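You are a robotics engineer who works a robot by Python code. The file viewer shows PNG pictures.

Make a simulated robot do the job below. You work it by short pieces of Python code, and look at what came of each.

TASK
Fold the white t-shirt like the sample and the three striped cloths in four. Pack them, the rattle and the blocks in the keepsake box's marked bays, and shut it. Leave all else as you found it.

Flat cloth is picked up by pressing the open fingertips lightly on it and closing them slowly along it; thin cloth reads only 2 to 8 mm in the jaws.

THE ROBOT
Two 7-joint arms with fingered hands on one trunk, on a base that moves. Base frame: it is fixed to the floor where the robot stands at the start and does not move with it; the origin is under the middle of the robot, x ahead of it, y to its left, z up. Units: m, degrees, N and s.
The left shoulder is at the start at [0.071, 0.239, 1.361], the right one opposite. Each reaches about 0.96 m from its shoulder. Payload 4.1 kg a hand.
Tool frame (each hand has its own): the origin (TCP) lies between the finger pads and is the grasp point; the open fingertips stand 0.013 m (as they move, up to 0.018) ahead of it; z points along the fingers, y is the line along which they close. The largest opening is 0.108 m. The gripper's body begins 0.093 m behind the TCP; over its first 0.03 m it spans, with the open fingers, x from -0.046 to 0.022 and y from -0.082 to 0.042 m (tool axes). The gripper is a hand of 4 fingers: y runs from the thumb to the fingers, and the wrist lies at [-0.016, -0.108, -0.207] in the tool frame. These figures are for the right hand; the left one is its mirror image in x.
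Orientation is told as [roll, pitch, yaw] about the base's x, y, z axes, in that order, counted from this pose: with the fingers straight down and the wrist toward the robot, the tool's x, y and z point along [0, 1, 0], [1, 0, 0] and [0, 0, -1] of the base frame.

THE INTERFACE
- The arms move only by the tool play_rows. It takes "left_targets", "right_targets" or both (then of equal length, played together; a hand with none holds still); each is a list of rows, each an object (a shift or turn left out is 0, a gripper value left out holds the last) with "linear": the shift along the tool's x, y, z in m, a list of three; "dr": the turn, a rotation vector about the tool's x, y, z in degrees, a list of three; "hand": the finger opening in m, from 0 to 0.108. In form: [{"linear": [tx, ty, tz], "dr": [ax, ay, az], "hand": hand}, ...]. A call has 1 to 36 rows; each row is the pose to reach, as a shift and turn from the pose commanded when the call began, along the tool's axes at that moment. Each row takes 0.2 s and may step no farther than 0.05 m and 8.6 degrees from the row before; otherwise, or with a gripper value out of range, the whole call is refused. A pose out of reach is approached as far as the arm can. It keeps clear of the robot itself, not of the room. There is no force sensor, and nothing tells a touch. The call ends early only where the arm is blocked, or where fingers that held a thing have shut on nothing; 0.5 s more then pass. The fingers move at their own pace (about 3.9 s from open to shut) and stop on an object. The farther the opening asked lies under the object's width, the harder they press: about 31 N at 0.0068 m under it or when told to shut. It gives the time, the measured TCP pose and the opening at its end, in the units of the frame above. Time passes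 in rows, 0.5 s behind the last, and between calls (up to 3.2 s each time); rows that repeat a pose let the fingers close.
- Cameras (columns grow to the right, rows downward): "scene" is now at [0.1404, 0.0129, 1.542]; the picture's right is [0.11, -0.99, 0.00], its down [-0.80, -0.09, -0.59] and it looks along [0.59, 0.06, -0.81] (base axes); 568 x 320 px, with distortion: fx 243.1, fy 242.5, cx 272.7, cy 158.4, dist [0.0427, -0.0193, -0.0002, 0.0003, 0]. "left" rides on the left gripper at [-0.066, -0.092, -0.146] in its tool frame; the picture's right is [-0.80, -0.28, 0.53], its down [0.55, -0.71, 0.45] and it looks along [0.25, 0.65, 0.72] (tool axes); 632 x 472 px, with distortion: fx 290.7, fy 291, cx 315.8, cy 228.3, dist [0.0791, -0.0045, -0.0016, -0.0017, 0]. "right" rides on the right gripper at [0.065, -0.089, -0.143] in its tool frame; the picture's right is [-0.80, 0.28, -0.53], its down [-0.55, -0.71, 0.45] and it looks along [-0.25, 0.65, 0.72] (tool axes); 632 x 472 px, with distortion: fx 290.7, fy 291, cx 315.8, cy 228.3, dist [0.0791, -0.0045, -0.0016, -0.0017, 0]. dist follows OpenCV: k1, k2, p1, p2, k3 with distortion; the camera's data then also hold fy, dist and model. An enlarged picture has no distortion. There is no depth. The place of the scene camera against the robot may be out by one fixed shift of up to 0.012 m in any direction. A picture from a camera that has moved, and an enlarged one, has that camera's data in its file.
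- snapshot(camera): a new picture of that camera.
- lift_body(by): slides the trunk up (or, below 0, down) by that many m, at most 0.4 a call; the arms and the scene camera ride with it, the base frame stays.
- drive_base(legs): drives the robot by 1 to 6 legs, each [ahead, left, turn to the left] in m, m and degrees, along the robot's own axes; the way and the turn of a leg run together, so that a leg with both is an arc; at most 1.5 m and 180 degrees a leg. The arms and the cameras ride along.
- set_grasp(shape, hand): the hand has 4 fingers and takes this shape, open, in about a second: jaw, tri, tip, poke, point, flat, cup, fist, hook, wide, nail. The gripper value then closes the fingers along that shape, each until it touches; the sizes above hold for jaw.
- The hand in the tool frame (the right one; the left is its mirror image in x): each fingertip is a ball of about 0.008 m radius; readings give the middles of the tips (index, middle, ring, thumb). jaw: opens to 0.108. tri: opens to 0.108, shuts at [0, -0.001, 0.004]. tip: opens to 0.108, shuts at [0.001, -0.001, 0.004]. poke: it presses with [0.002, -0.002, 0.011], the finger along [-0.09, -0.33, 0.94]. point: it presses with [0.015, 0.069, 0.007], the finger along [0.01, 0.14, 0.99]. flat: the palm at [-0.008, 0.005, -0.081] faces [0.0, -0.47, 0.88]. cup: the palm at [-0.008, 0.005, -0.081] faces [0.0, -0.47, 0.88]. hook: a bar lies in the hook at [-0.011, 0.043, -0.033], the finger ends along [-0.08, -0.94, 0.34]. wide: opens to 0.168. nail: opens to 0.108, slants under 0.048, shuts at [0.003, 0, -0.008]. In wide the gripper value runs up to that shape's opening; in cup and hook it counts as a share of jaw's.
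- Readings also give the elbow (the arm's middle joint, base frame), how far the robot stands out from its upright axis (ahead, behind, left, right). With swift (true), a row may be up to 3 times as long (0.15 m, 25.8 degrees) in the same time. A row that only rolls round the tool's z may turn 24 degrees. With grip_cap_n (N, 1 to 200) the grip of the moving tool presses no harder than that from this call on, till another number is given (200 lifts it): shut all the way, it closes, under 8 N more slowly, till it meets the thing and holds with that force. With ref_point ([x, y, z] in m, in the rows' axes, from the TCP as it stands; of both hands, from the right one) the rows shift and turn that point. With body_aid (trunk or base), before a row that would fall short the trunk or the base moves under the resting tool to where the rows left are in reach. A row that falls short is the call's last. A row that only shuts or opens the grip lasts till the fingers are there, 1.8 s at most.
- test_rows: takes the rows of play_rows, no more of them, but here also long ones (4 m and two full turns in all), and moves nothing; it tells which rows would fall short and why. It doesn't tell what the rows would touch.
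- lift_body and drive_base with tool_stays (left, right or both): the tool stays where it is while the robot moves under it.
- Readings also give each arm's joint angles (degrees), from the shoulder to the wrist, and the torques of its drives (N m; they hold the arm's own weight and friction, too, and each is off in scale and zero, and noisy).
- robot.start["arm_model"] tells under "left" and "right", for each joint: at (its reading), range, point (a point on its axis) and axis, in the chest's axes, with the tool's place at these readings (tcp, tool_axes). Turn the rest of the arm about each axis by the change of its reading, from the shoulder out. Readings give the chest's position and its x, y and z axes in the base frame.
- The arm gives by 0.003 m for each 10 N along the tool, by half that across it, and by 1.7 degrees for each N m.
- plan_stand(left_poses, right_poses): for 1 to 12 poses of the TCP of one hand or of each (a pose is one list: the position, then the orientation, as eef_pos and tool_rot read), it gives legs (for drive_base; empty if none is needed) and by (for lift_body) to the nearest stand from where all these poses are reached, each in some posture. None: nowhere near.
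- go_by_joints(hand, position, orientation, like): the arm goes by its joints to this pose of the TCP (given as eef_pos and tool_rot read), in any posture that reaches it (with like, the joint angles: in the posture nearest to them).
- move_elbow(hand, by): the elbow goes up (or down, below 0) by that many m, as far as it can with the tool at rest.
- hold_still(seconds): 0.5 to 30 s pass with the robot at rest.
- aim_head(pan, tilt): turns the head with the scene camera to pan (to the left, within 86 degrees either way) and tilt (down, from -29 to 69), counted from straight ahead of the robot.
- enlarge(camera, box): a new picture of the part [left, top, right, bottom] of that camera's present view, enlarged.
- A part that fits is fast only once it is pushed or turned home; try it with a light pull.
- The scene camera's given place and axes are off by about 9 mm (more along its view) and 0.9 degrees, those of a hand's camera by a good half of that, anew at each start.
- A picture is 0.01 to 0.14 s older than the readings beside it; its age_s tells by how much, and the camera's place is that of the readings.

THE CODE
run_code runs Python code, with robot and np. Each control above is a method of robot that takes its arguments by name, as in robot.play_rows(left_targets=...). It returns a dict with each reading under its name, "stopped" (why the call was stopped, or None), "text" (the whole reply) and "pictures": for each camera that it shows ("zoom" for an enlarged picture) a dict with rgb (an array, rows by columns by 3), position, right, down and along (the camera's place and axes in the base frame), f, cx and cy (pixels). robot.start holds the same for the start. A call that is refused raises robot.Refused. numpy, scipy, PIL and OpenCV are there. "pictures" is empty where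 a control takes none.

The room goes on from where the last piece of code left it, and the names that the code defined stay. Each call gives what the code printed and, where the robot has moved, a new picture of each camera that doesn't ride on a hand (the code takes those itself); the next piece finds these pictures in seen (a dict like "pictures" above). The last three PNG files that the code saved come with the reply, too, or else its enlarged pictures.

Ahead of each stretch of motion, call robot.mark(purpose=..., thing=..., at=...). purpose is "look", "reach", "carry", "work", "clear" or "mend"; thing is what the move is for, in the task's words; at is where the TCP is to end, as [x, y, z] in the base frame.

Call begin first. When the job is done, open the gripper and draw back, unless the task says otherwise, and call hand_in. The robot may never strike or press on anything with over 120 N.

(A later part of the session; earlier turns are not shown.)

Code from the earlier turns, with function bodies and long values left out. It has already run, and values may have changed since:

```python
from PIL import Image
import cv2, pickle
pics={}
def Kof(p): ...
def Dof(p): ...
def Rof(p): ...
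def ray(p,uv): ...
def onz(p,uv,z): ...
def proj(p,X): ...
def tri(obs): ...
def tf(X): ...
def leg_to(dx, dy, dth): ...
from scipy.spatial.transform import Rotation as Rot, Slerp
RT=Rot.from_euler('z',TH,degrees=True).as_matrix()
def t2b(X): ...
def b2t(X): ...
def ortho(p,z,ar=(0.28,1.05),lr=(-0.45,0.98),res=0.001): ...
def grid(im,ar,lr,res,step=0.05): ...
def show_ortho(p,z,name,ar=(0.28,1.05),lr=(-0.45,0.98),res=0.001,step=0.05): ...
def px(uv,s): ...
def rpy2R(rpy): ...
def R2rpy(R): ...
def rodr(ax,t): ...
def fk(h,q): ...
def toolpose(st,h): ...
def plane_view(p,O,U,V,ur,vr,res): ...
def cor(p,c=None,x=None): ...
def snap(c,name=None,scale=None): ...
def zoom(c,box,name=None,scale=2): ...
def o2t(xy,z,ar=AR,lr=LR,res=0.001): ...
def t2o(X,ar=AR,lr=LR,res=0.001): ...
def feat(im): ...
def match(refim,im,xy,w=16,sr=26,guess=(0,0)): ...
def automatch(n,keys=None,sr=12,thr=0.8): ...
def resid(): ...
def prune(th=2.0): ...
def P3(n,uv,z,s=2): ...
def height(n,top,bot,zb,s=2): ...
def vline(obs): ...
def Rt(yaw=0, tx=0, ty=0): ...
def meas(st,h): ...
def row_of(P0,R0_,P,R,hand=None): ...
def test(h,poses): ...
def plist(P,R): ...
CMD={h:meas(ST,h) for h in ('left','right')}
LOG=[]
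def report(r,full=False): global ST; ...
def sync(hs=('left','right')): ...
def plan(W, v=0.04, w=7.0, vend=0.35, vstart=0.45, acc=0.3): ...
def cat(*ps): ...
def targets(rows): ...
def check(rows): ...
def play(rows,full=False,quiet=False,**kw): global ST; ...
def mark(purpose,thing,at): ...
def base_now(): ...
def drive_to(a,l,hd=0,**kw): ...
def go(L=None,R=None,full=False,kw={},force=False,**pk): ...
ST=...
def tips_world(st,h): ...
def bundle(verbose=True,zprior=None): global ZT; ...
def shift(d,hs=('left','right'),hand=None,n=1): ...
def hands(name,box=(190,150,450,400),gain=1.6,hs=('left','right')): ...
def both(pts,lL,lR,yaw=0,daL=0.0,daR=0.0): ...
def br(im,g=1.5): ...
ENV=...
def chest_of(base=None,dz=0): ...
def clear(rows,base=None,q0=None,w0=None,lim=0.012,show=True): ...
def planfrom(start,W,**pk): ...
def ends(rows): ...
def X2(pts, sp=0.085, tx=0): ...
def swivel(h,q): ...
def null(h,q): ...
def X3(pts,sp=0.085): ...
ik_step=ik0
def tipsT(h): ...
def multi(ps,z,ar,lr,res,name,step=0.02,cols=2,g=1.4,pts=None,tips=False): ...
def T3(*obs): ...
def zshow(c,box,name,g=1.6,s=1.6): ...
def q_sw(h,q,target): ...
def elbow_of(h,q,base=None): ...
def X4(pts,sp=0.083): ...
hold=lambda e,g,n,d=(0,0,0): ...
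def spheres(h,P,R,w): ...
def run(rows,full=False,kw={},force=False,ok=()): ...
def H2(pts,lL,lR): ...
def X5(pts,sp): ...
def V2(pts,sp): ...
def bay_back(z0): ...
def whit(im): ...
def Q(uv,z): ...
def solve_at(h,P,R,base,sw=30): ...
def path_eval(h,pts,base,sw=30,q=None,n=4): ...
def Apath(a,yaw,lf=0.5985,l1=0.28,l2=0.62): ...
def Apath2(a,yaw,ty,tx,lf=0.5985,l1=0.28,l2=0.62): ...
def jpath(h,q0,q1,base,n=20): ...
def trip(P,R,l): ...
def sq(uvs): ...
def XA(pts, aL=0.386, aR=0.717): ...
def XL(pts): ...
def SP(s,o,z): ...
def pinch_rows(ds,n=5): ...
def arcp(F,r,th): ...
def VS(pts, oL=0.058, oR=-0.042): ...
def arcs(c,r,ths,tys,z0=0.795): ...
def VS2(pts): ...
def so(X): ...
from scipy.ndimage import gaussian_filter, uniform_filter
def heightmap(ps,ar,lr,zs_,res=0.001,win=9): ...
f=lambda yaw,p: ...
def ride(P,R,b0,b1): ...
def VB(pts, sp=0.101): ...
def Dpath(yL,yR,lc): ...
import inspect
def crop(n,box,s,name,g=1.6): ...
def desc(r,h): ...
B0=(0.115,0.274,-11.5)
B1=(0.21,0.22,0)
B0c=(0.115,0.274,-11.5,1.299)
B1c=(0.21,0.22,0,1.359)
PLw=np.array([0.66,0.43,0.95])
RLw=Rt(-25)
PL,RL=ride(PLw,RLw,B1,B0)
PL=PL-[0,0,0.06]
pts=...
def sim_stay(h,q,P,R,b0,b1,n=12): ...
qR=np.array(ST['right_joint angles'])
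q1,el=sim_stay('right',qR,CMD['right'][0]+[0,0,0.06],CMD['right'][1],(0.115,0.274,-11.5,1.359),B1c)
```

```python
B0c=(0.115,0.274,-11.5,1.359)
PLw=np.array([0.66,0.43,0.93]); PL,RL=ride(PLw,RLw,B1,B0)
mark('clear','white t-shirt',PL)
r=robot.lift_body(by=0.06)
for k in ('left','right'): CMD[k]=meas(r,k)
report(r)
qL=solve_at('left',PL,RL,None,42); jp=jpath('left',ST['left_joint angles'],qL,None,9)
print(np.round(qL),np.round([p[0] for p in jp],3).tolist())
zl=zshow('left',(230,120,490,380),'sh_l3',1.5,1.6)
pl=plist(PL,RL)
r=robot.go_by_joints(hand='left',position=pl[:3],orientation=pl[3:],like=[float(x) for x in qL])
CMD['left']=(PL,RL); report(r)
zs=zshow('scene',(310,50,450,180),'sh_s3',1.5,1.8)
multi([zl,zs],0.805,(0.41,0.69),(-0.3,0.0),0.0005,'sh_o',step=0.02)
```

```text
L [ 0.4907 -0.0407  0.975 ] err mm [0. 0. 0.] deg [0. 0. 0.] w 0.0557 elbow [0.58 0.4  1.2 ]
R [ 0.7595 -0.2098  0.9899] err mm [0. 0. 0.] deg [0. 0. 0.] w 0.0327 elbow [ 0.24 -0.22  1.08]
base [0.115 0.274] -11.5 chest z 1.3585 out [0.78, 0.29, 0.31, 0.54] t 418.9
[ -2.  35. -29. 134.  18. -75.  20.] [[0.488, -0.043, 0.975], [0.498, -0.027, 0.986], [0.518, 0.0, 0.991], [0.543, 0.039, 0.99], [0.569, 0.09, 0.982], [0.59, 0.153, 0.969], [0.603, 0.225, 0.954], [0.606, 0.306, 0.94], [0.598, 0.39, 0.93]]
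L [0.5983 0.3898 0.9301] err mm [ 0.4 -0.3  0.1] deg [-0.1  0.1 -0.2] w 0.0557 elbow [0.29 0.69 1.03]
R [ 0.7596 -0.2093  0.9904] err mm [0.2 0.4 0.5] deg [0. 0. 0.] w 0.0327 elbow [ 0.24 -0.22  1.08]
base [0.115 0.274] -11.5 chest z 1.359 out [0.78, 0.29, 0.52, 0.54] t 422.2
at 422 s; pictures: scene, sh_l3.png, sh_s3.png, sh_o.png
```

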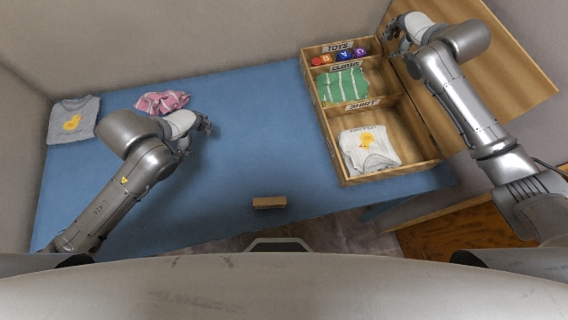

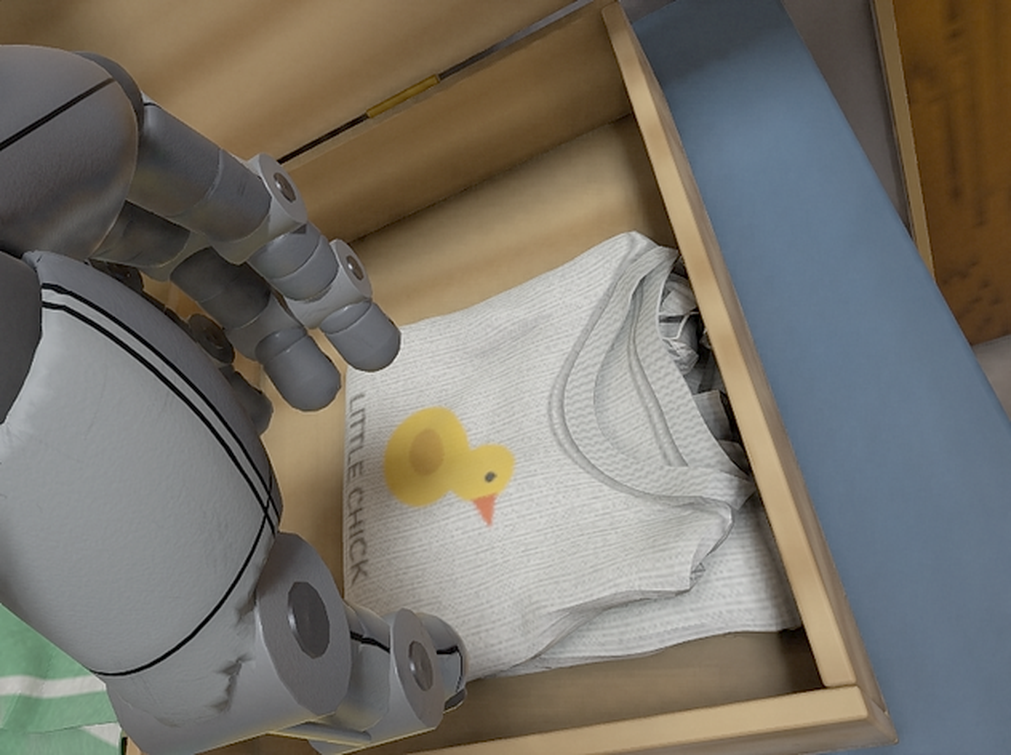

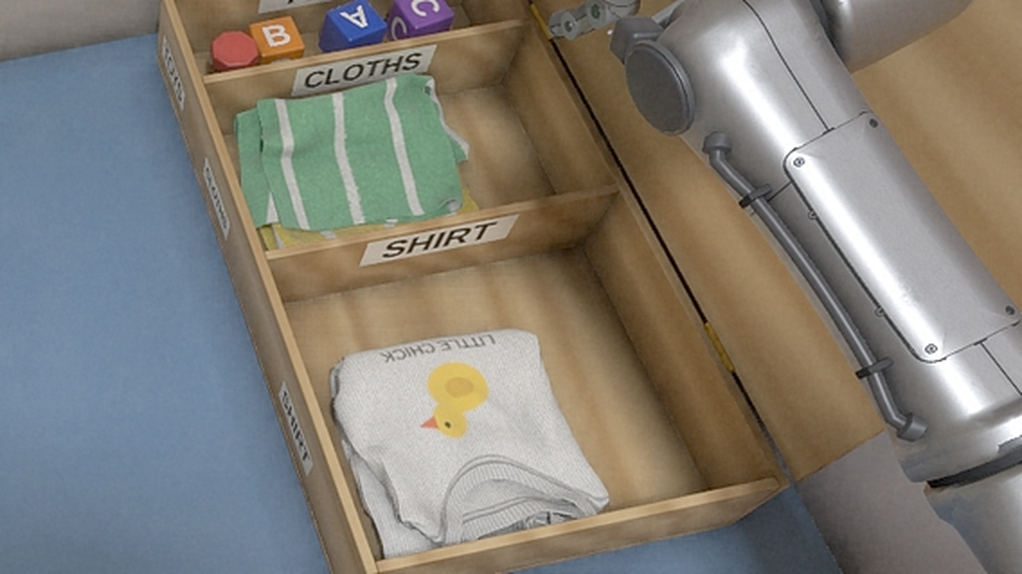

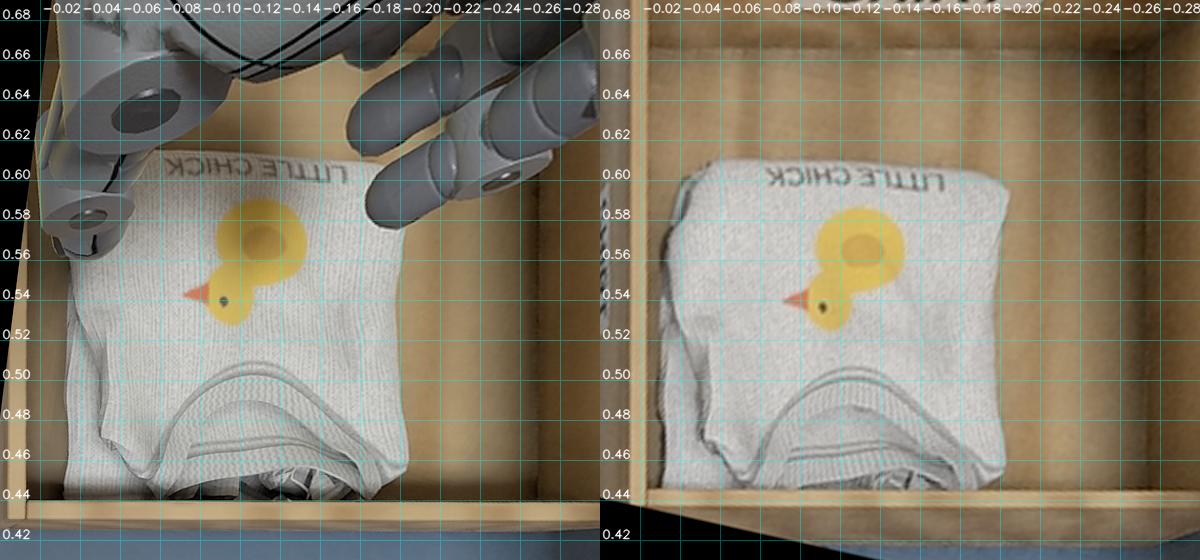

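```python
PR,RR=ride(np.array([0.815,-0.117,0.92]),Rt(-90),B1,B0)
rows=plan({'right':[(PR,RR,0.034)]})
mark('mend','green striped cloth',(0.829,-0.115,0.8025))
run(rows)
zr=zshow('right',(0,0,632,472),'r_a',1.5,1.6)
```

```text
close {}
L [0.5984 0.3904 0.9299] err mm [ 0.6  0.3 -0.1] deg [-0.1  0.  -0.2] w 0.0557 elbow [0.28 0.69 1.03]
R [ 0.6414 -0.1753  0.9212] err mm [0.7 1.5 1.2] deg [-0.2 -0.   0.1] w 0.0332 elbow [ 0.33 -0.02  1.03]
base [0.115 0.274] -11.5 chest z 1.3592 out [0.69, 0.29, 0.53, 0.4] t 426.0
at 426 s; pictures: scene, r_a.png
```

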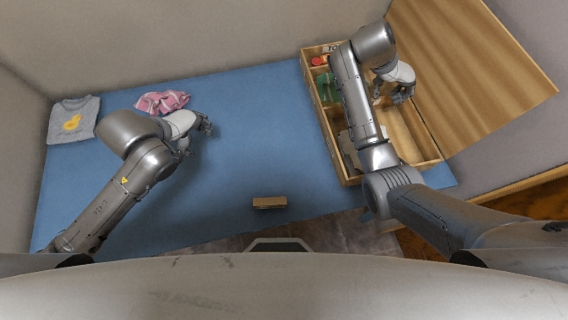

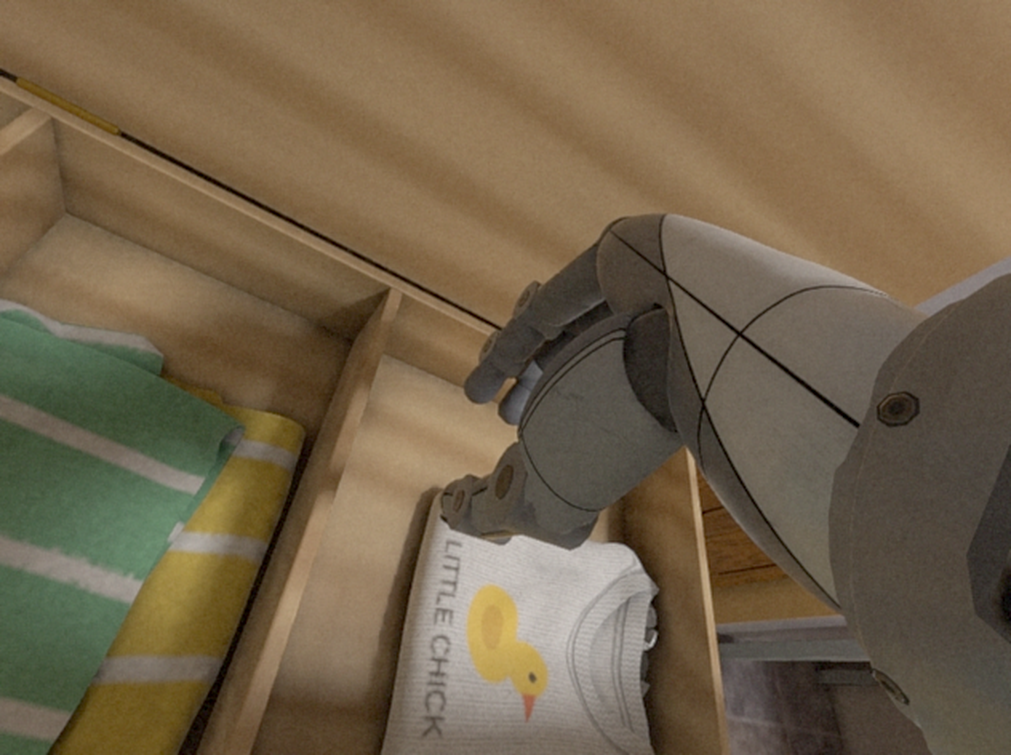

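```python
zr=zshow('right',(230,300,470,472),'r_b',1.6,1.6)
multi([zr,pics['sh_l3']],0.81,(0.41,0.63),(-0.24,0.0),0.0004,'sh_o',step=0.02)
Z,c=heightmap([zr,pics['sh_l3'],pics['sh_s3']],(0.44,0.61),(-0.20,-0.06),np.arange(0.79,0.85,0.002),0.001,15)
print(np.round(Z[5::15,5::15],3)); print(np.round(c[5::15,5::15],1))
```

```text
[[0.802 0.832 0.796 0.83  0.812 0.794 0.812 0.808 0.798]
 [0.8   0.82  0.832 0.82  0.818 0.832 0.814 0.812 0.822]
 [0.848 0.838 0.836 0.818 0.84  0.812 0.81  0.826 0.83 ]
 [0.796 0.842 0.842 0.84  0.81  0.812 0.806 0.826 0.846]
 [0.806 0.848 0.816 0.836 0.808 0.81  0.808 0.844 0.818]
 [0.794 0.792 0.814 0.812 0.808 0.808 0.808 0.81  0.82 ]
 [0.808 0.84  0.848 0.836 0.81  0.828 0.808 0.818 0.824]
 [0.794 0.818 0.81  0.808 0.834 0.81  0.808 0.834 0.818]
 [0.802 0.81  0.81  0.79  0.794 0.794 0.794 0.812 0.816]
 [0.81  0.828 0.798 0.792 0.79  0.79  0.79  0.812 0.83 ]
 [0.806 0.81  0.812 0.796 0.79  0.796 0.796 0.798 0.816]]
[[1.5 0.9 1.3 1.1 1.4 1.2 0.6 0.8 0.7]
 [0.6 1.1 1.2 1.1 1.3 1.3 1.1 0.7 0.6]
 [0.3 0.4 1.1 1.8 1.2 0.9 1.5 0.7 0.3]
 [0.2 0.8 1.6 1.8 1.5 2.7 2.3 0.6 0.5]
 [0.3 0.6 1.9 1.2 1.6 2.1 0.8 1.3 0.6]
 [0.6 0.7 1.6 2.  1.9 1.  1.3 1.7 1.1]
 [0.3 0.4 1.1 0.7 0.8 0.7 0.6 1.4 1.6]
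 [0.5 0.6 1.1 1.2 1.  1.  0.9 1.  1.4]
 [0.8 0.9 1.7 1.1 1.3 1.6 1.5 1.  1. ]
 [0.7 1.3 0.6 1.5 1.  0.9 1.  1.2 1.2]
 [0.9 2.1 1.2 1.8 1.4 1.3 1.1 0.8 1.3]]
at 426 s; pictures: r_b.png, sh_o.png
```

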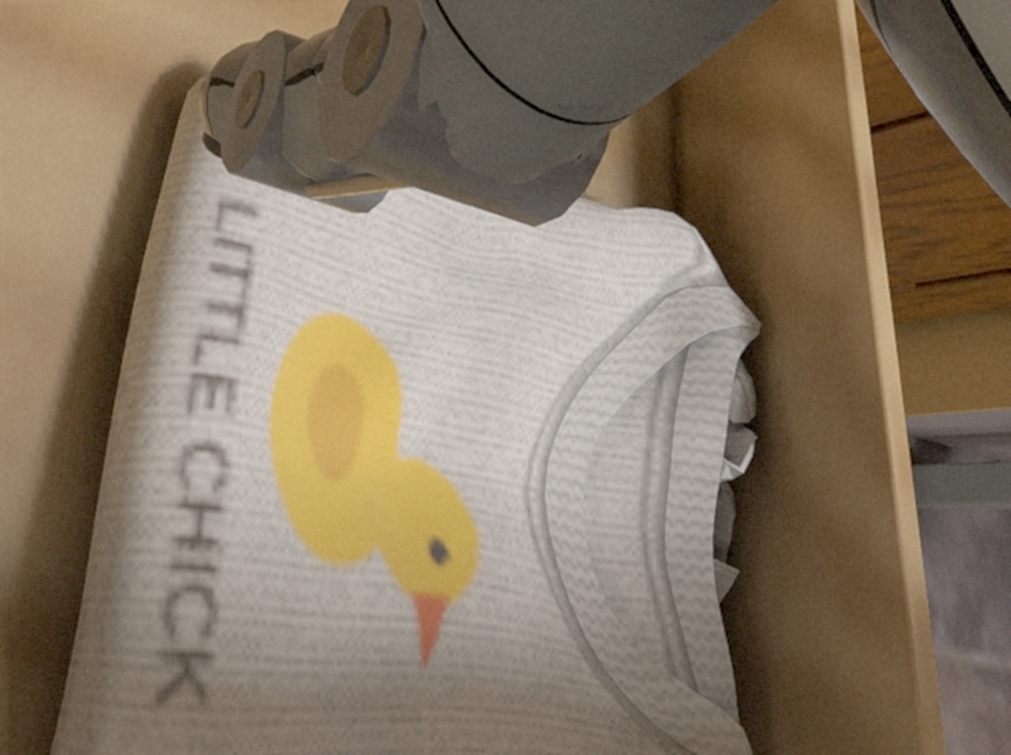

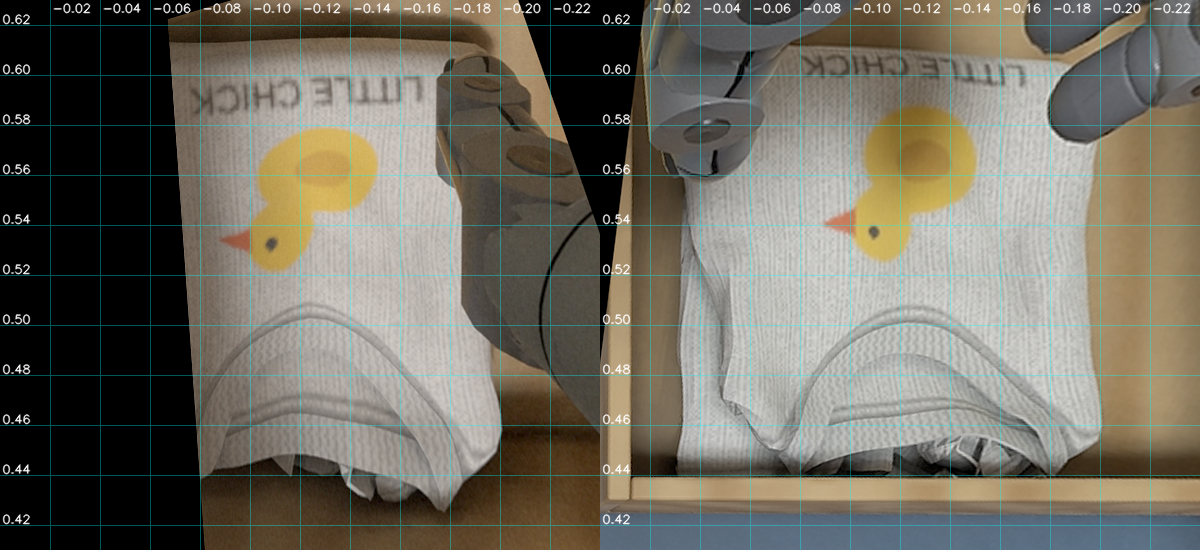

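```python
ENV['shirt']=((0.428,0.615),(-0.203,-0.033),(0.78,0.825))
drive_to(0.21,0.22,0)
zr=zshow('right',(100,150,460,472),'r_c',1.6,1.6)
multi([zr,pics['gl']],0.80,(0.70,0.88),(-0.26,0.0),0.0004,'g_o',step=0.02,tips=True)
```

```text
L [0.6591 0.4314 0.9302] err mm [0. 0. 0.] deg [0. 0. 0.] w 0.0557 elbow [0.29 0.67 1.03]
R [ 0.8148 -0.1148  0.9208] err mm [0. 0. 0.] deg [0. 0. 0.] w 0.0332 elbow [ 0.48 -0.03  1.03]
base [0.207 0.223] -0.1 chest z 1.3592 out [0.69, 0.29, 0.53, 0.4] t 427.8
at 428 s; pictures: scene, r_c.png, g_o.png
```

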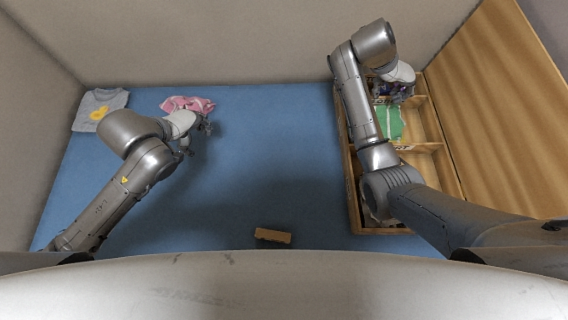

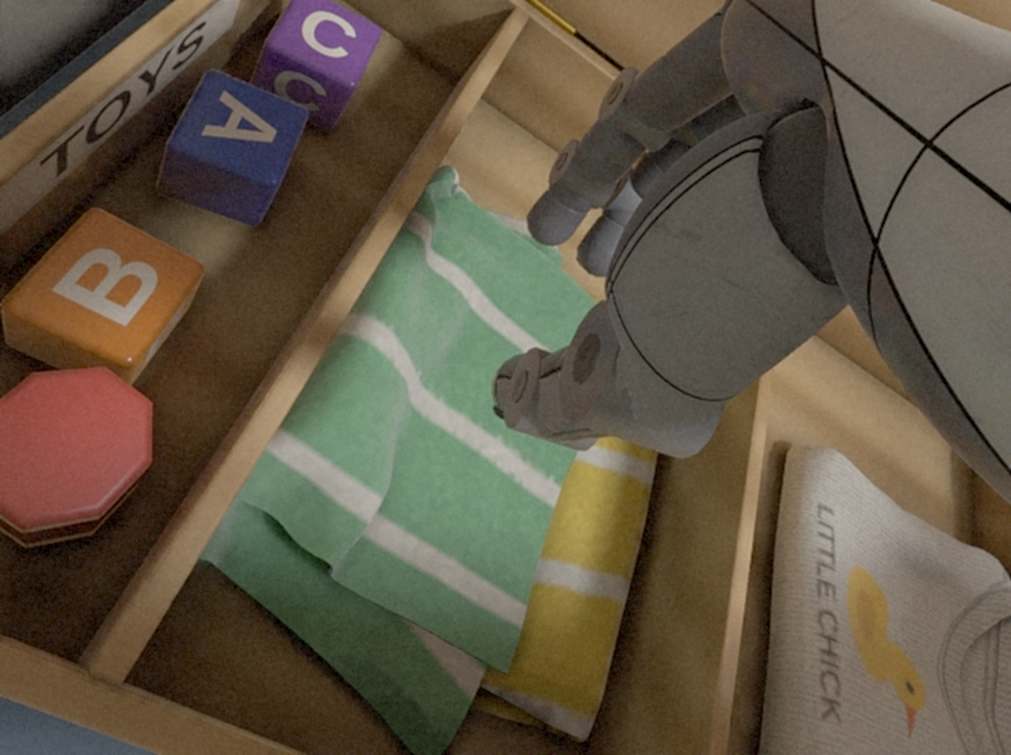

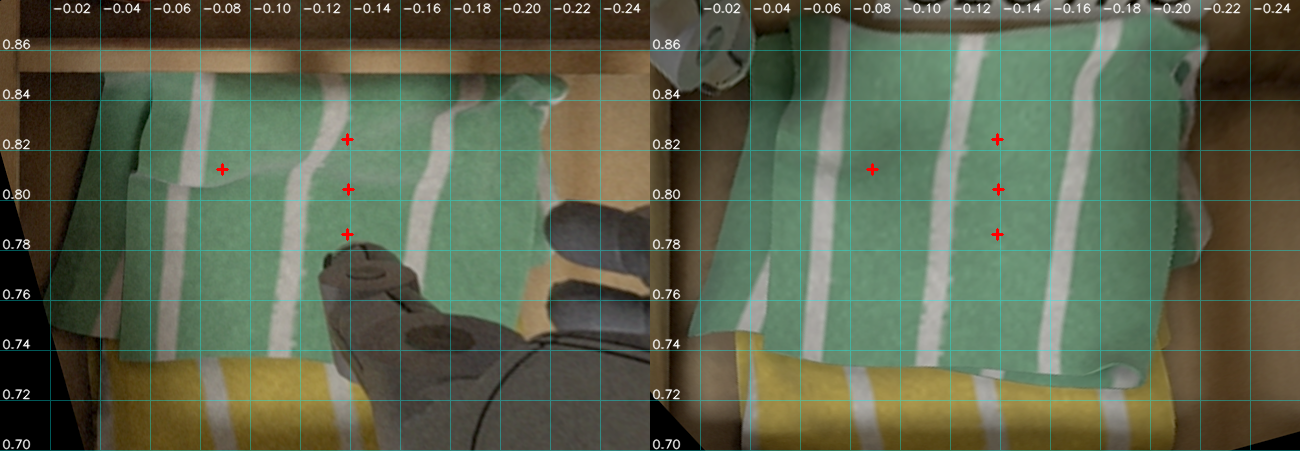

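```python
import matplotlib
matplotlib.use('Agg')
import matplotlib.pyplot as plt
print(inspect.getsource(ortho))
views=[pics[k] for k in ('gl','gr','gr_r','r_c','gside','gr_s')]
for p in views: print(np.round(b2t(cor(p)['position']),3))
```

```text
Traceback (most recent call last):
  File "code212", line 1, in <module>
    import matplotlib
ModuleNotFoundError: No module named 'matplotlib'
at 428 s; pictures: none, as the robot has not moved
```

```python
views={k:cor(pics[k]) for k in ('gl','gr','gr_r','r_c','gside')}
for k,p in views.items(): print(k,np.round(b2t(p['position']),3))
from scipy.ndimage import map_coordinates
def proj_t(p,X):
    Xb=np.array([t2b(x) for x in X.reshape(-1,3)]) if X.size<30 else (X.reshape(-1,3)@RT.T)
    d=Xb-np.array(p['position']); z=d@np.array(p['along']); return (p['cx']+p['f']*(d@np.array(p['right']))/z).reshape(X.shape[:-1]),(p['cy']+p['f']*(d@np.array(p['down']))/z).reshape(X.shape[:-1])
print(t2b([1,0,0]),np.array([1,0,0])@RT.T)
def white(p):
    im=gaussian_filter(p['rgb'].astype(float),(1,1,0)); return im[...,0]/(im[...,1]+1)
Wm={k:white(p) for k,p in views.items()}
def slab(lr,ks):
    A=np.arange(0.72,0.865,0.001); Z=np.arange(0.84,0.785,-0.001); L=np.arange(lr[0],lr[1],0.001)
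    X=np.stack(np.meshgrid(A,L,Z,indexing='ij'),-1); V=[]
    for k in ks:
        u,v=proj_t(views[k],X); w=map_coordinates(Wm[k],[v,u],order=1,cval=0); w=w-w.mean(1,keepdims=True); V.append(w/(np.linalg.norm(w,axis=1,keepdims=True)+1e-6))
    c=sum((V[i]*V[j]).sum(1) for i in range(len(V)) for j in range(i))/(len(V)*(len(V)-1)/2)
    return A,Z,c
ims=[]
for lr in ((-0.08,-0.05),(-0.135,-0.095),(-0.19,-0.145)):
    A,Z,c=slab(lr,('gl','gr','gr_r','r_c'))
    print(lr,[(round(A[i],3),round(Z[c[i].argmax()],3),round(c[i].max(),2)) for i in range(15,140,8)])
    im=np.clip((c.T-0.5)/0.5,0,1)**3*255; ims.append(cv2.resize(im.astype(np.uint8),None,fx=6,fy=6,interpolation=cv2.INTER_NEAREST))
Image.fromarray(np.vstack(ims)).save('prof.png')
```

```text
gl [ 0.673 -0.049  1.059]
gr [ 0.674 -0.127  1.072]
gr_r [ 0.607 -0.149  1.037]
r_c [ 0.875 -0.011  1.076]
gside [0.882 0.07  1.055]
[0.6198 0.7848 0.    ] [0.6198 0.7848 0.    ]
(-0.08, -0.05) [(np.float64(0.735), np.float64(0.81), np.float64(0.19)), (np.float64(0.743), np.float64(0.804), np.float64(0.68)), (np.float64(0.751), np.float64(0.8), np.float64(0.76)), (np.float64(0.759), np.float64(0.8), np.float64(0.78)), (np.float64(0.767), np.float64(0.8), np.float64(0.78)), (np.float64(0.775), np.float64(0.8), np.float64(0.79)), (np.float64(0.783), np.float64(0.8), np.float64(0.78)), (np.float64(0.791), np.float64(0.801), np.float64(0.81)), (np.float64(0.799), np.float64(0.802), np.float64(0.82)), (np.float64(0.807), np.float64(0.811), np.float64(0.79)), (np.float64(0.815), np.float64(0.818), np.float64(0.71)), (np.float64(0.823), np.float64(0.822), np.float64(0.81)), (np.float64(0.831), np.float64(0.822), np.float64(0.8)), (np.float64(0.839), np.float64(0.825), np.float64(0.81)), (np.float64(0.847), np.float64(0.821), np.float64(0.61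)), (np.float64(0.855), np.float64(0.803), np.float64(0.31))]
(-0.135, -0.095) [(np.float64(0.735), np.float64(0.793), np.float64(0.86)), (np.float64(0.743), np.float64(0.795), np.float64(0.9)), (np.float64(0.751), np.float64(0.794), np.float64(0.83)), (np.float64(0.759), np.float64(0.796), np.float64(0.76)), (np.float64(0.767), np.float64(0.794), np.float64(0.68)), (np.float64(0.775), np.float64(0.796), np.float64(0.86)), (np.float64(0.783), np.float64(0.799), np.float64(0.95)), (np.float64(0.791), np.float64(0.799), np.float64(0.94)), (np.float64(0.799), np.float64(0.8), np.float64(0.95)), (np.float64(0.807), np.float64(0.802), np.float64(0.95)), (np.float64(0.815), np.float64(0.809), np.float64(0.95)), (np.float64(0.823), np.float64(0.821), np.float64(0.96)), (np.float64(0.831), np.float64(0.828), np.float64(0.95)), (np.float64(0.839), np.float64(0.831), np.float64(0.96)), (np.float64(0.847), np.float64(0.827), np.float64(0.86)), (np.float64(0.855), np.float64(0.817), np.float64(0.65))]
(-0.19, -0.145) [(np.float64(0.735), np.float64(0.801), np.float64(0.8)), (np.float64(0.743), np.float64(0.811), np.float64(0.43)), (np.float64(0.751), np.float64(0.795), np.float64(0.64)), (np.float64(0.759), np.float64(0.796), np.float64(0.73)), (np.float64(0.767), np.float64(0.796), np.float64(0.71)), (np.float64(0.775), np.float64(0.799), np.float64(0.64)), (np.float64(0.783), np.float64(0.799), np.float64(0.94)), (np.float64(0.791), np.float64(0.8), np.float64(0.98)), (np.float64(0.799), np.float64(0.802), np.float64(0.98)), (np.float64(0.807), np.float64(0.806), np.float64(0.98)), (np.float64(0.815), np.float64(0.812), np.float64(0.98)), (np.float64(0.823), np.float64(0.816), np.float64(0.97)), (np.float64(0.831), np.float64(0.817), np.float64(0.95)), (np.float64(0.839), np.float64(0.821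), np.float64(0.93)), (np.float64(0.847), np.float64(0.825), np.float64(0.83)), (np.float64(0.855), np.float64(0.837), np.float64(0.37))]
at 428 s; pictures: prof.png
```

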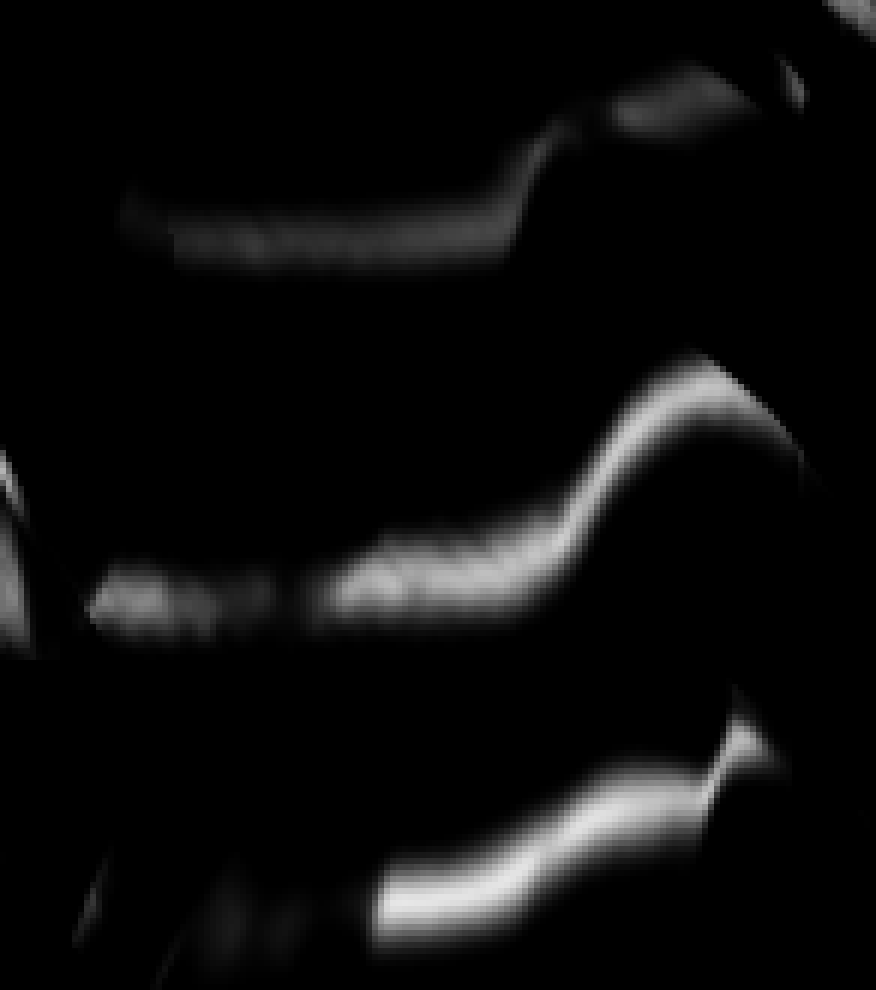

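```python
rows=plan({'right':[((0.826,-0.106,0.87),Rt(-90),0.034),((0.828,-0.104,0.83),Rt(-90)),((0.828,-0.104,0.8030),Rt(-90))]},v=0.025,vend=0.2)
print(len(rows['right'])); clear(rows)
mark('mend','green striped cloth',(0.828,-0.104,0.803))
run(rows,full=True)
zr=zshow('right',(180,200,440,420),'r_d',1.6,1.6)
```

```text
8
right ik worst [0.    0.008 0.   ] q end [ 26.   2.  -8.  62. -29. -95. 103.] elbow end [ 0.48 -0.02  1.03] l range [-0.02 -0.02]
close: {('right', 'div1'): (0.002, 6, 5)}
close {('right', 'div1'): (0.002, 6, 5)}
L [0.6587 0.4317 0.9299] err mm [-0.3  0.3 -0.3] deg [0. 0. 0.] w 0.0557 elbow [0.29 0.67 1.03]
   q [-2.0, 34.8, -29.9, 134.0, 17.0, -75.4, 21.3] tau [7.56, 5.79, 3.46, 7.38, -1.04, 0.68, 0.0] 
   tips [[-0.0078, 0.0354, 0.0049], [0.0098, 0.0361, 0.0039], [0.0284, 0.0371, 0.0013], [0.0032, -0.037, 0.0027]]
R [ 0.8287 -0.1036  0.8041] err mm [0.7 0.4 1.1] deg [-0.  -0.1 -0.2] w 0.0333 elbow [ 0.48 -0.01  1.03]
   q [25.7, 1.9, -6.8, 62.4, -30.0, -94.4, 102.0] tau [17.51, 2.05, 0.34, 6.82, -1.02, -0.03, -0.07] 
   tips [[0.0087, 0.0232, 0.0033], [-0.0099, 0.0238, 0.0046], [-0.0285, 0.0242, 0.0002], [-0.0024, -0.0258, 0.0028]]
base [0.207 0.223] -0.1 chest z 1.3592 out [0.7, 0.29, 0.53, 0.39] t 429.9
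at 430 s; pictures: scene, r_d.png
```

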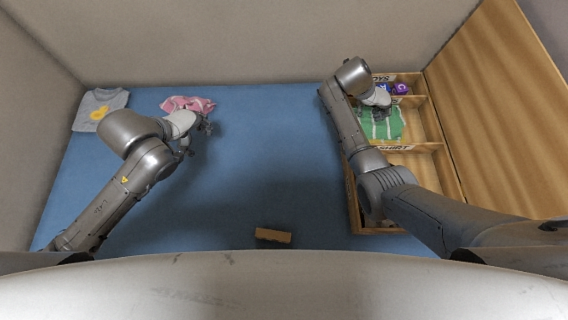

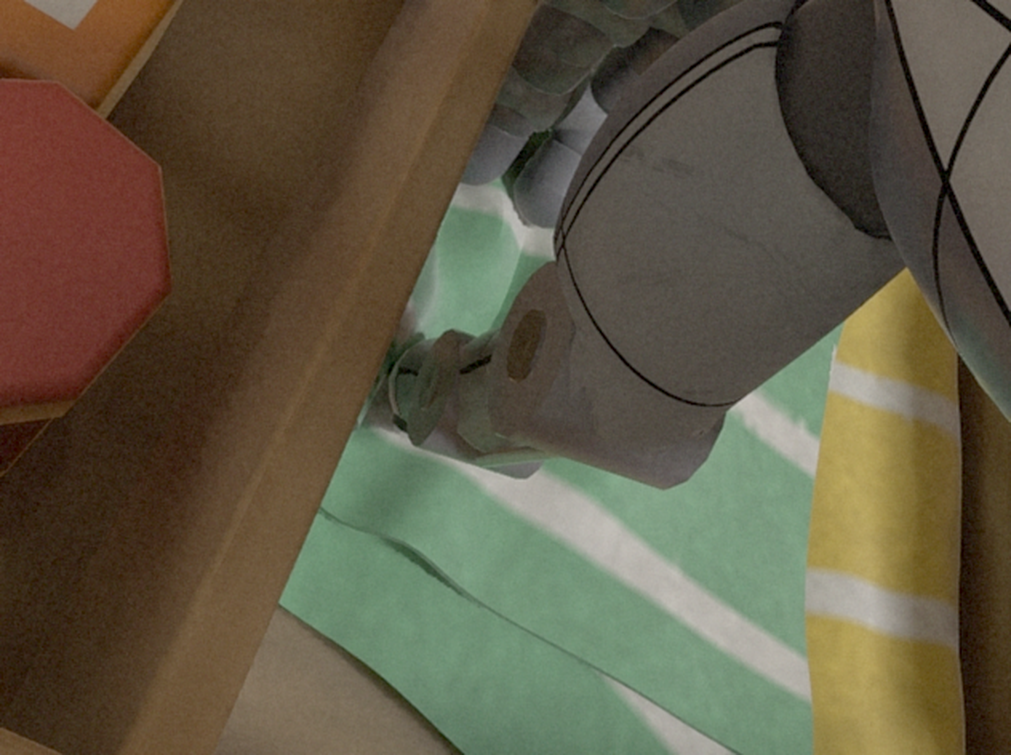

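```python
play(cat(pinch_rows({'right':(0,-0.016,0)},6),hold({'right':(CMD['right'][0]+[0,-0.016,0],CMD['right'][1])},0,1)),full=True)
rows=plan({'right':[((0.826,-0.12,0.83),None,0),((0.815,-0.12,0.875),None)]},v=0.022)
run(rows,full=True)
zr=zshow('right',(140,180,460,440),'r_e',1.6,1.6)
zs=zshow('scene',(340,60,440,160),'s_e',1.6,1.6)
```

```text
L [0.6588 0.4314 0.93  ] err mm [-0.2 -0.  -0.2] deg [0. 0. 0.] w 0.0557 elbow [0.29 0.66 1.03]
   q [-2.0, 34.8, -29.9, 134.0, 17.0, -75.4, 21.3] tau [7.25, 5.51, 4.01, 6.79, -1.14, 0.72, 0.05] 
   tips [[-0.0078, 0.0354, 0.0049], [0.0098, 0.0361, 0.0039], [0.0284, 0.0371, 0.0013], [0.0032, -0.037, 0.0027]]
R [ 0.8279 -0.1206  0.8043] err mm [-0.1 -0.6  1.3] deg [ 0.1 -0.1 -0.1] w 0.0 elbow [ 0.47 -0.02  1.03]
   q [25.4, 3.1, -5.9, 62.7, -29.4, -93.7, 100.9] tau [17.48, 1.69, 0.0, 6.3, -0.82, 0.04, -0.01] 
   tips [[0.0091, 0.0022, 0.0033], [-0.0103, 0.0036, 0.0046], [-0.0277, 0.0028, 0.0004], [0.0, -0.0129, 0.004]]
base [0.207 0.223] -0.1 chest z 1.3592 out [0.7, 0.29, 0.53, 0.39] t 431.8
close {('right', 'div1'): (0.002, 0, 5)}
L [0.659  0.4313 0.93  ] err mm [-0.  -0.1 -0.2] deg [0. 0. 0.] w 0.0557 elbow [0.29 0.67 1.03]
   q [-2.0, 34.8, -29.9, 134.1, 17.0, -75.5, 21.3] tau [7.07, 5.98, 3.89, 7.64, -1.14, 0.7, 0.09] 
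   tips [[-0.0078, 0.0354, 0.0049], [0.0098, 0.0361, 0.0039], [0.0284, 0.0371, 0.0013], [0.0032, -0.037, 0.0027]]
R [ 0.8152 -0.1218  0.8742] err mm [ 0.2 -1.8 -0.8] deg [ 0.2 -0.1 -0.2] w 0.0 elbow [ 0.47 -0.03  1.02]
   q [24.0, 3.6, -5.5, 76.9, -30.4, -104.4, 93.7] tau [18.34, 2.46, 0.21, 7.91, -1.71, 0.07, 0.01] 
   tips [[0.0105, 0.0042, 0.0052], [-0.0125, -0.001, 0.0017], [-0.0277, 0.0005, -0.0002], [0.001, -0.0077, 0.0029]]
base [0.207 0.223] -0.1 chest z 1.359 out [0.69, 0.29, 0.53, 0.39] t 434.3
at 435 s; pictures: scene, r_e.png, s_e.png
```

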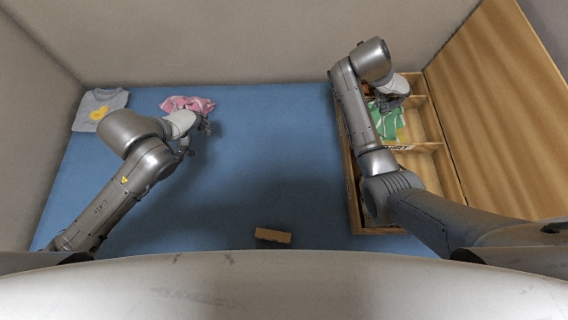

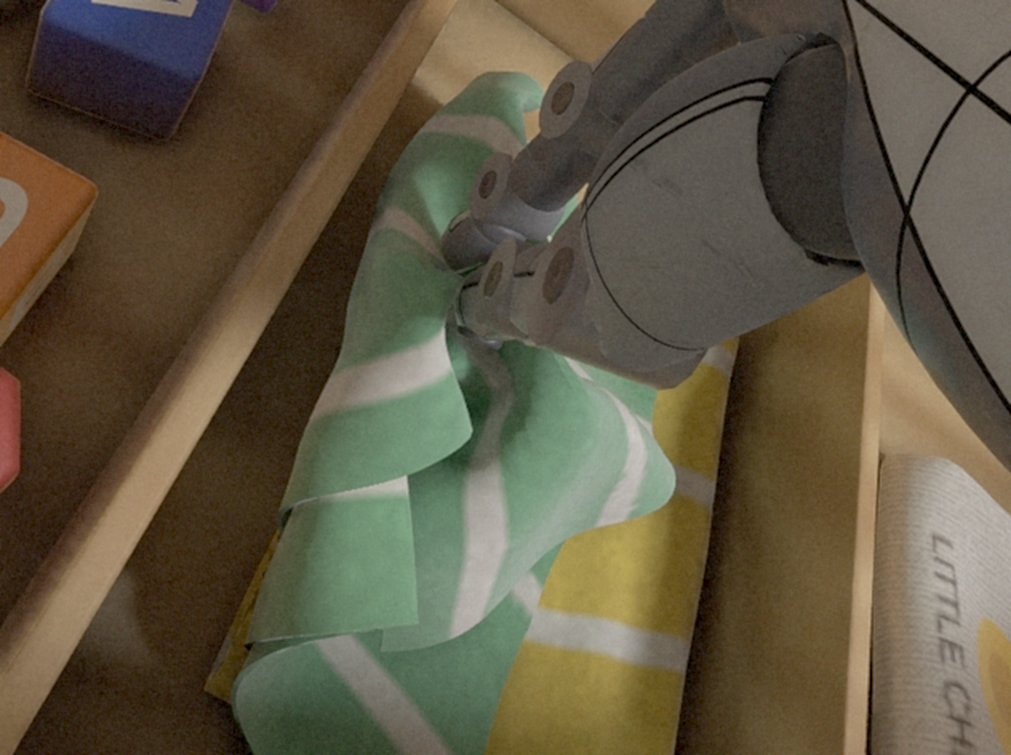

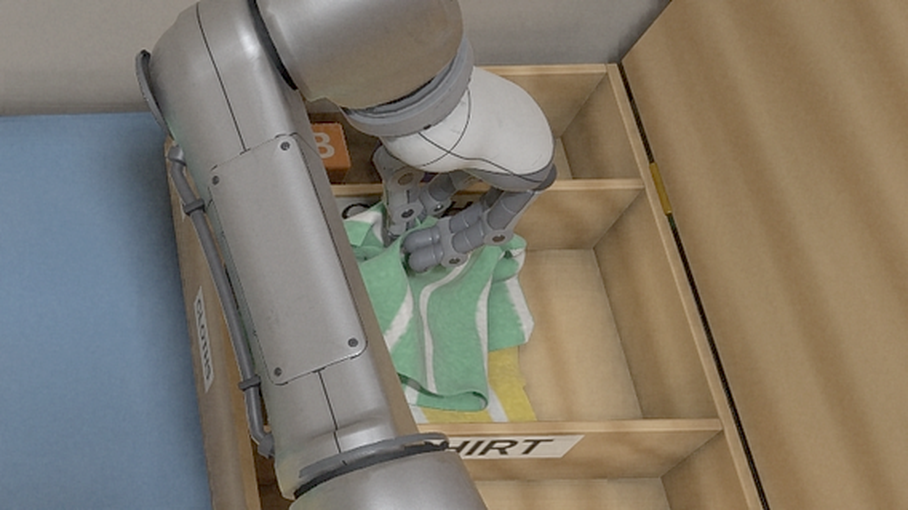

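```python
rows=plan({'right':[((0.79,-0.12,0.94),Rt(-75),0),((0.775,-0.115,1.02),Rt(-40))]},v=0.025)
run(rows,full=True)
zs=zshow('scene',(300,20,440,160),'s_e',1.6,1.8)
hands('h_c',box=(0,0,632,472))
```

```text
close {}
L [0.659  0.4311 0.9301] err mm [-0.  -0.3 -0.1] deg [0.  0.1 0. ] w 0.0557 elbow [0.29 0.66 1.03]
   q [-2.0, 34.8, -29.9, 134.0, 17.0, -75.4, 21.3] tau [6.78, 5.72, 3.64, 7.64, -1.18, 0.71, 0.06] 
   tips [[-0.0078, 0.0354, 0.0049], [0.0098, 0.0361, 0.0039], [0.0284, 0.0371, 0.0013], [0.0032, -0.037, 0.0027]]
R [ 0.775  -0.116   1.0185] err mm [-0.  -1.  -1.5] deg [0.3 0.1 0.1] w 0.0 elbow [ 0.42 -0.11  1.01]
   q [16.6, 15.7, -9.8, 117.7, -11.3, -108.0, 48.6] tau [15.48, 5.46, 2.8, 6.38, -1.2, 0.56, -0.02] 
   tips [[0.0113, 0.0042, 0.0049], [-0.0125, -0.001, 0.0017], [-0.0277, 0.0005, -0.0002], [0.0013, -0.0059, 0.0037]]
base [0.207 0.223] -0.1 chest z 1.3591 out [0.61, 0.29, 0.53, 0.4] t 438.0
at 438 s; pictures: scene, s_e.png, h_c.png
```

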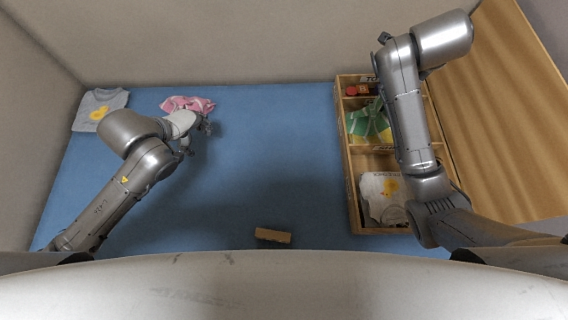

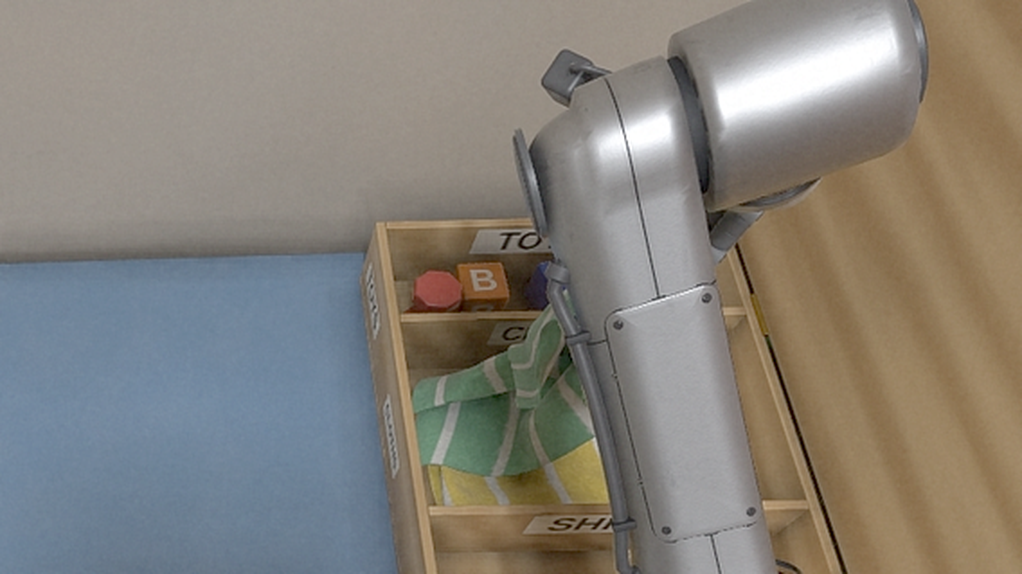

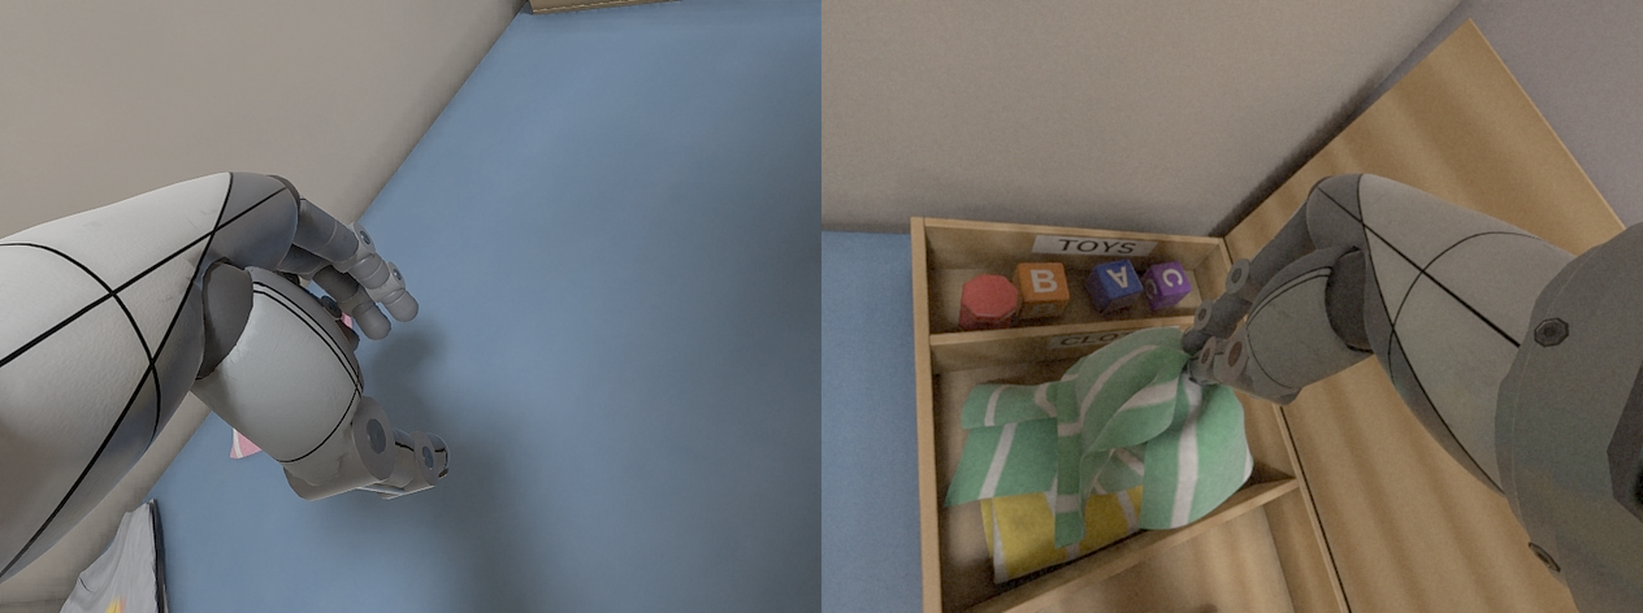

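```python
ENV['pink']=((0.825,0.95),(0.44,0.645),(0.78,0.82))
PLc=CMD['left'][0]
W={'right':[((0.765,-0.11,1.125),Rt(-5,0,10),0),((0.70,-0.02,1.15),Rt(40,0,12)),((0.62,0.08,1.13),Rt(80,0,8)),((0.60,0.13,1.10),Rt(90,0,5))],
   'left':[(PLc,CMD['left'][1],0.034),(PLc+[-0.01,0.03,0],Rt(-30)),(PLc+[-0.03,0.10,0],Rt(-38)),((0.62,0.56,0.93),Rt(-40))]}
rows=plan(W,v=0.03,w=6,vend=0.25)
print(check(rows)); clear(rows)
```

```text
(25, ['every row is in reach'])
right ik worst [ 0.023  5.289 20.   ] q end [  20.   17.  -12.  142.   72. -113.  -15.] elbow end [ 0.45 -0.12  1.02] l range [-0.2  -0.12]
left ik worst [ 0.    0.02 23.  ] q end [-14.  59. -15. 132.  49. -54.  -2.] elbow end [0.23 0.78 1.16] l range [0.66 0.78]
close: {}
at 438 s; pictures: scene
```

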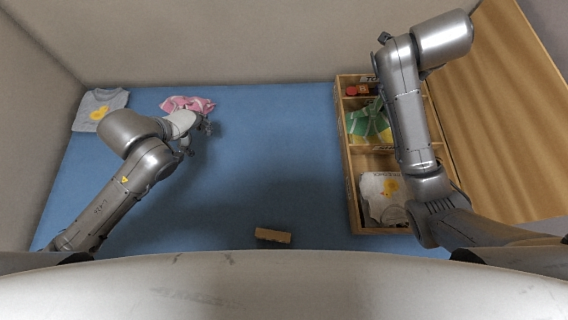

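```python
W={'right':[((0.775,-0.11,1.11),Rt(-10,0,18),0),((0.73,0.0,1.135),Rt(35,0,25)),((0.65,0.12,1.10),Rt(75,0,28)),((0.605,0.22,1.03),Rt(90,0,22)),((0.592,0.33,0.90),Rt(90,0,5)),((0.59,0.42,0.815),Rt(90,0,-10))],
   'left':[(PLc,CMD['left'][1],0.034),(PLc+[0,0.01,0],Rt(-25)),(PLc+[0,0.05,0],Rt(-25)),((0.66,0.56,0.93),Rt(-25)),((0.66,0.61,0.93),Rt(-25)),((0.66,0.62,0.93),Rt(-25))]}
rows=plan(W,v=0.03,w=6,vend=0.25)
print(check(rows)); clear(rows,lim=0.03)
```

```text
(37, ['every row is in reach'])
right ik worst [ 0.017  2.278 14.   ] q end [ 27.  -3. -67.  88.  29. -73. -14.] elbow end [0.46 0.04 1.02] l range [-0.27  0.04]
left ik worst [ 0.     0.016 20.   ] q end [-13.  55.  -9. 125.  46. -56.   6.] elbow end [0.24 0.77 1.14] l range [0.66 0.77]
close: {('right', 'rightwall'): (0.007, 18, 25), ('right', 'lid2'): (-0.018, 20, 25), ('right', 'lid3'): (-0.019, 20, 25)}
at 438 s; pictures: scene
```

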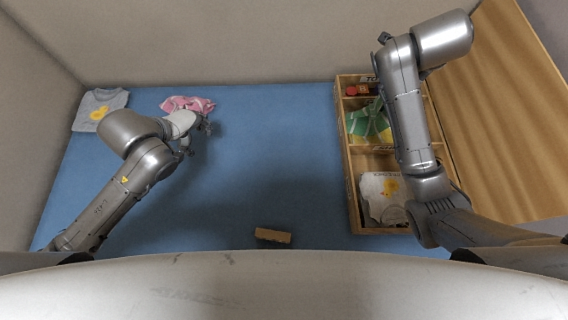

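```python
Rp=lambda yaw,p=0,r=0: Rot.from_rotvec([np.radians(r),np.radians(-p),0]).as_matrix()@Rt(yaw)   # p: fingers lean ahead, r: fingers lean left
print(Rp(0,20)[:,2],Rp(0,0,20)[:,2])
W['right']=[((0.78,-0.11,1.11),Rp(-25,15),0),((0.76,0.02,1.135),Rp(5,18)),((0.69,0.16,1.09),Rp(45,12,5)),((0.62,0.25,1.01),Rp(80,5,8)),((0.594,0.34,0.895),Rp(90,0,3)),((0.59,0.42,0.815),Rp(90,0,-10))]
rows=plan(W,v=0.03,w=6,vend=0.25)
print(check(rows)); clear(rows,lim=0.04)
```

```text
[ 0.342   0.     -0.9397] [ 0.      0.342  -0.9397]
(33, ['every row is in reach'])
right ik worst [ 0.006  0.955 14.   ] q end [ 26.  -4. -66.  88.  28. -74. -15.] elbow end [0.45 0.05 1.02] l range [-0.15  0.05]
left ik worst [0.    0.016 4.   ] q end [-13.  55.  -9. 125.  46. -56.   6.] elbow end [0.24 0.77 1.14] l range [0.66 0.77]
close: {('right', 'table'): (0.038, 32, 7)}
at 438 s; pictures: scene
```

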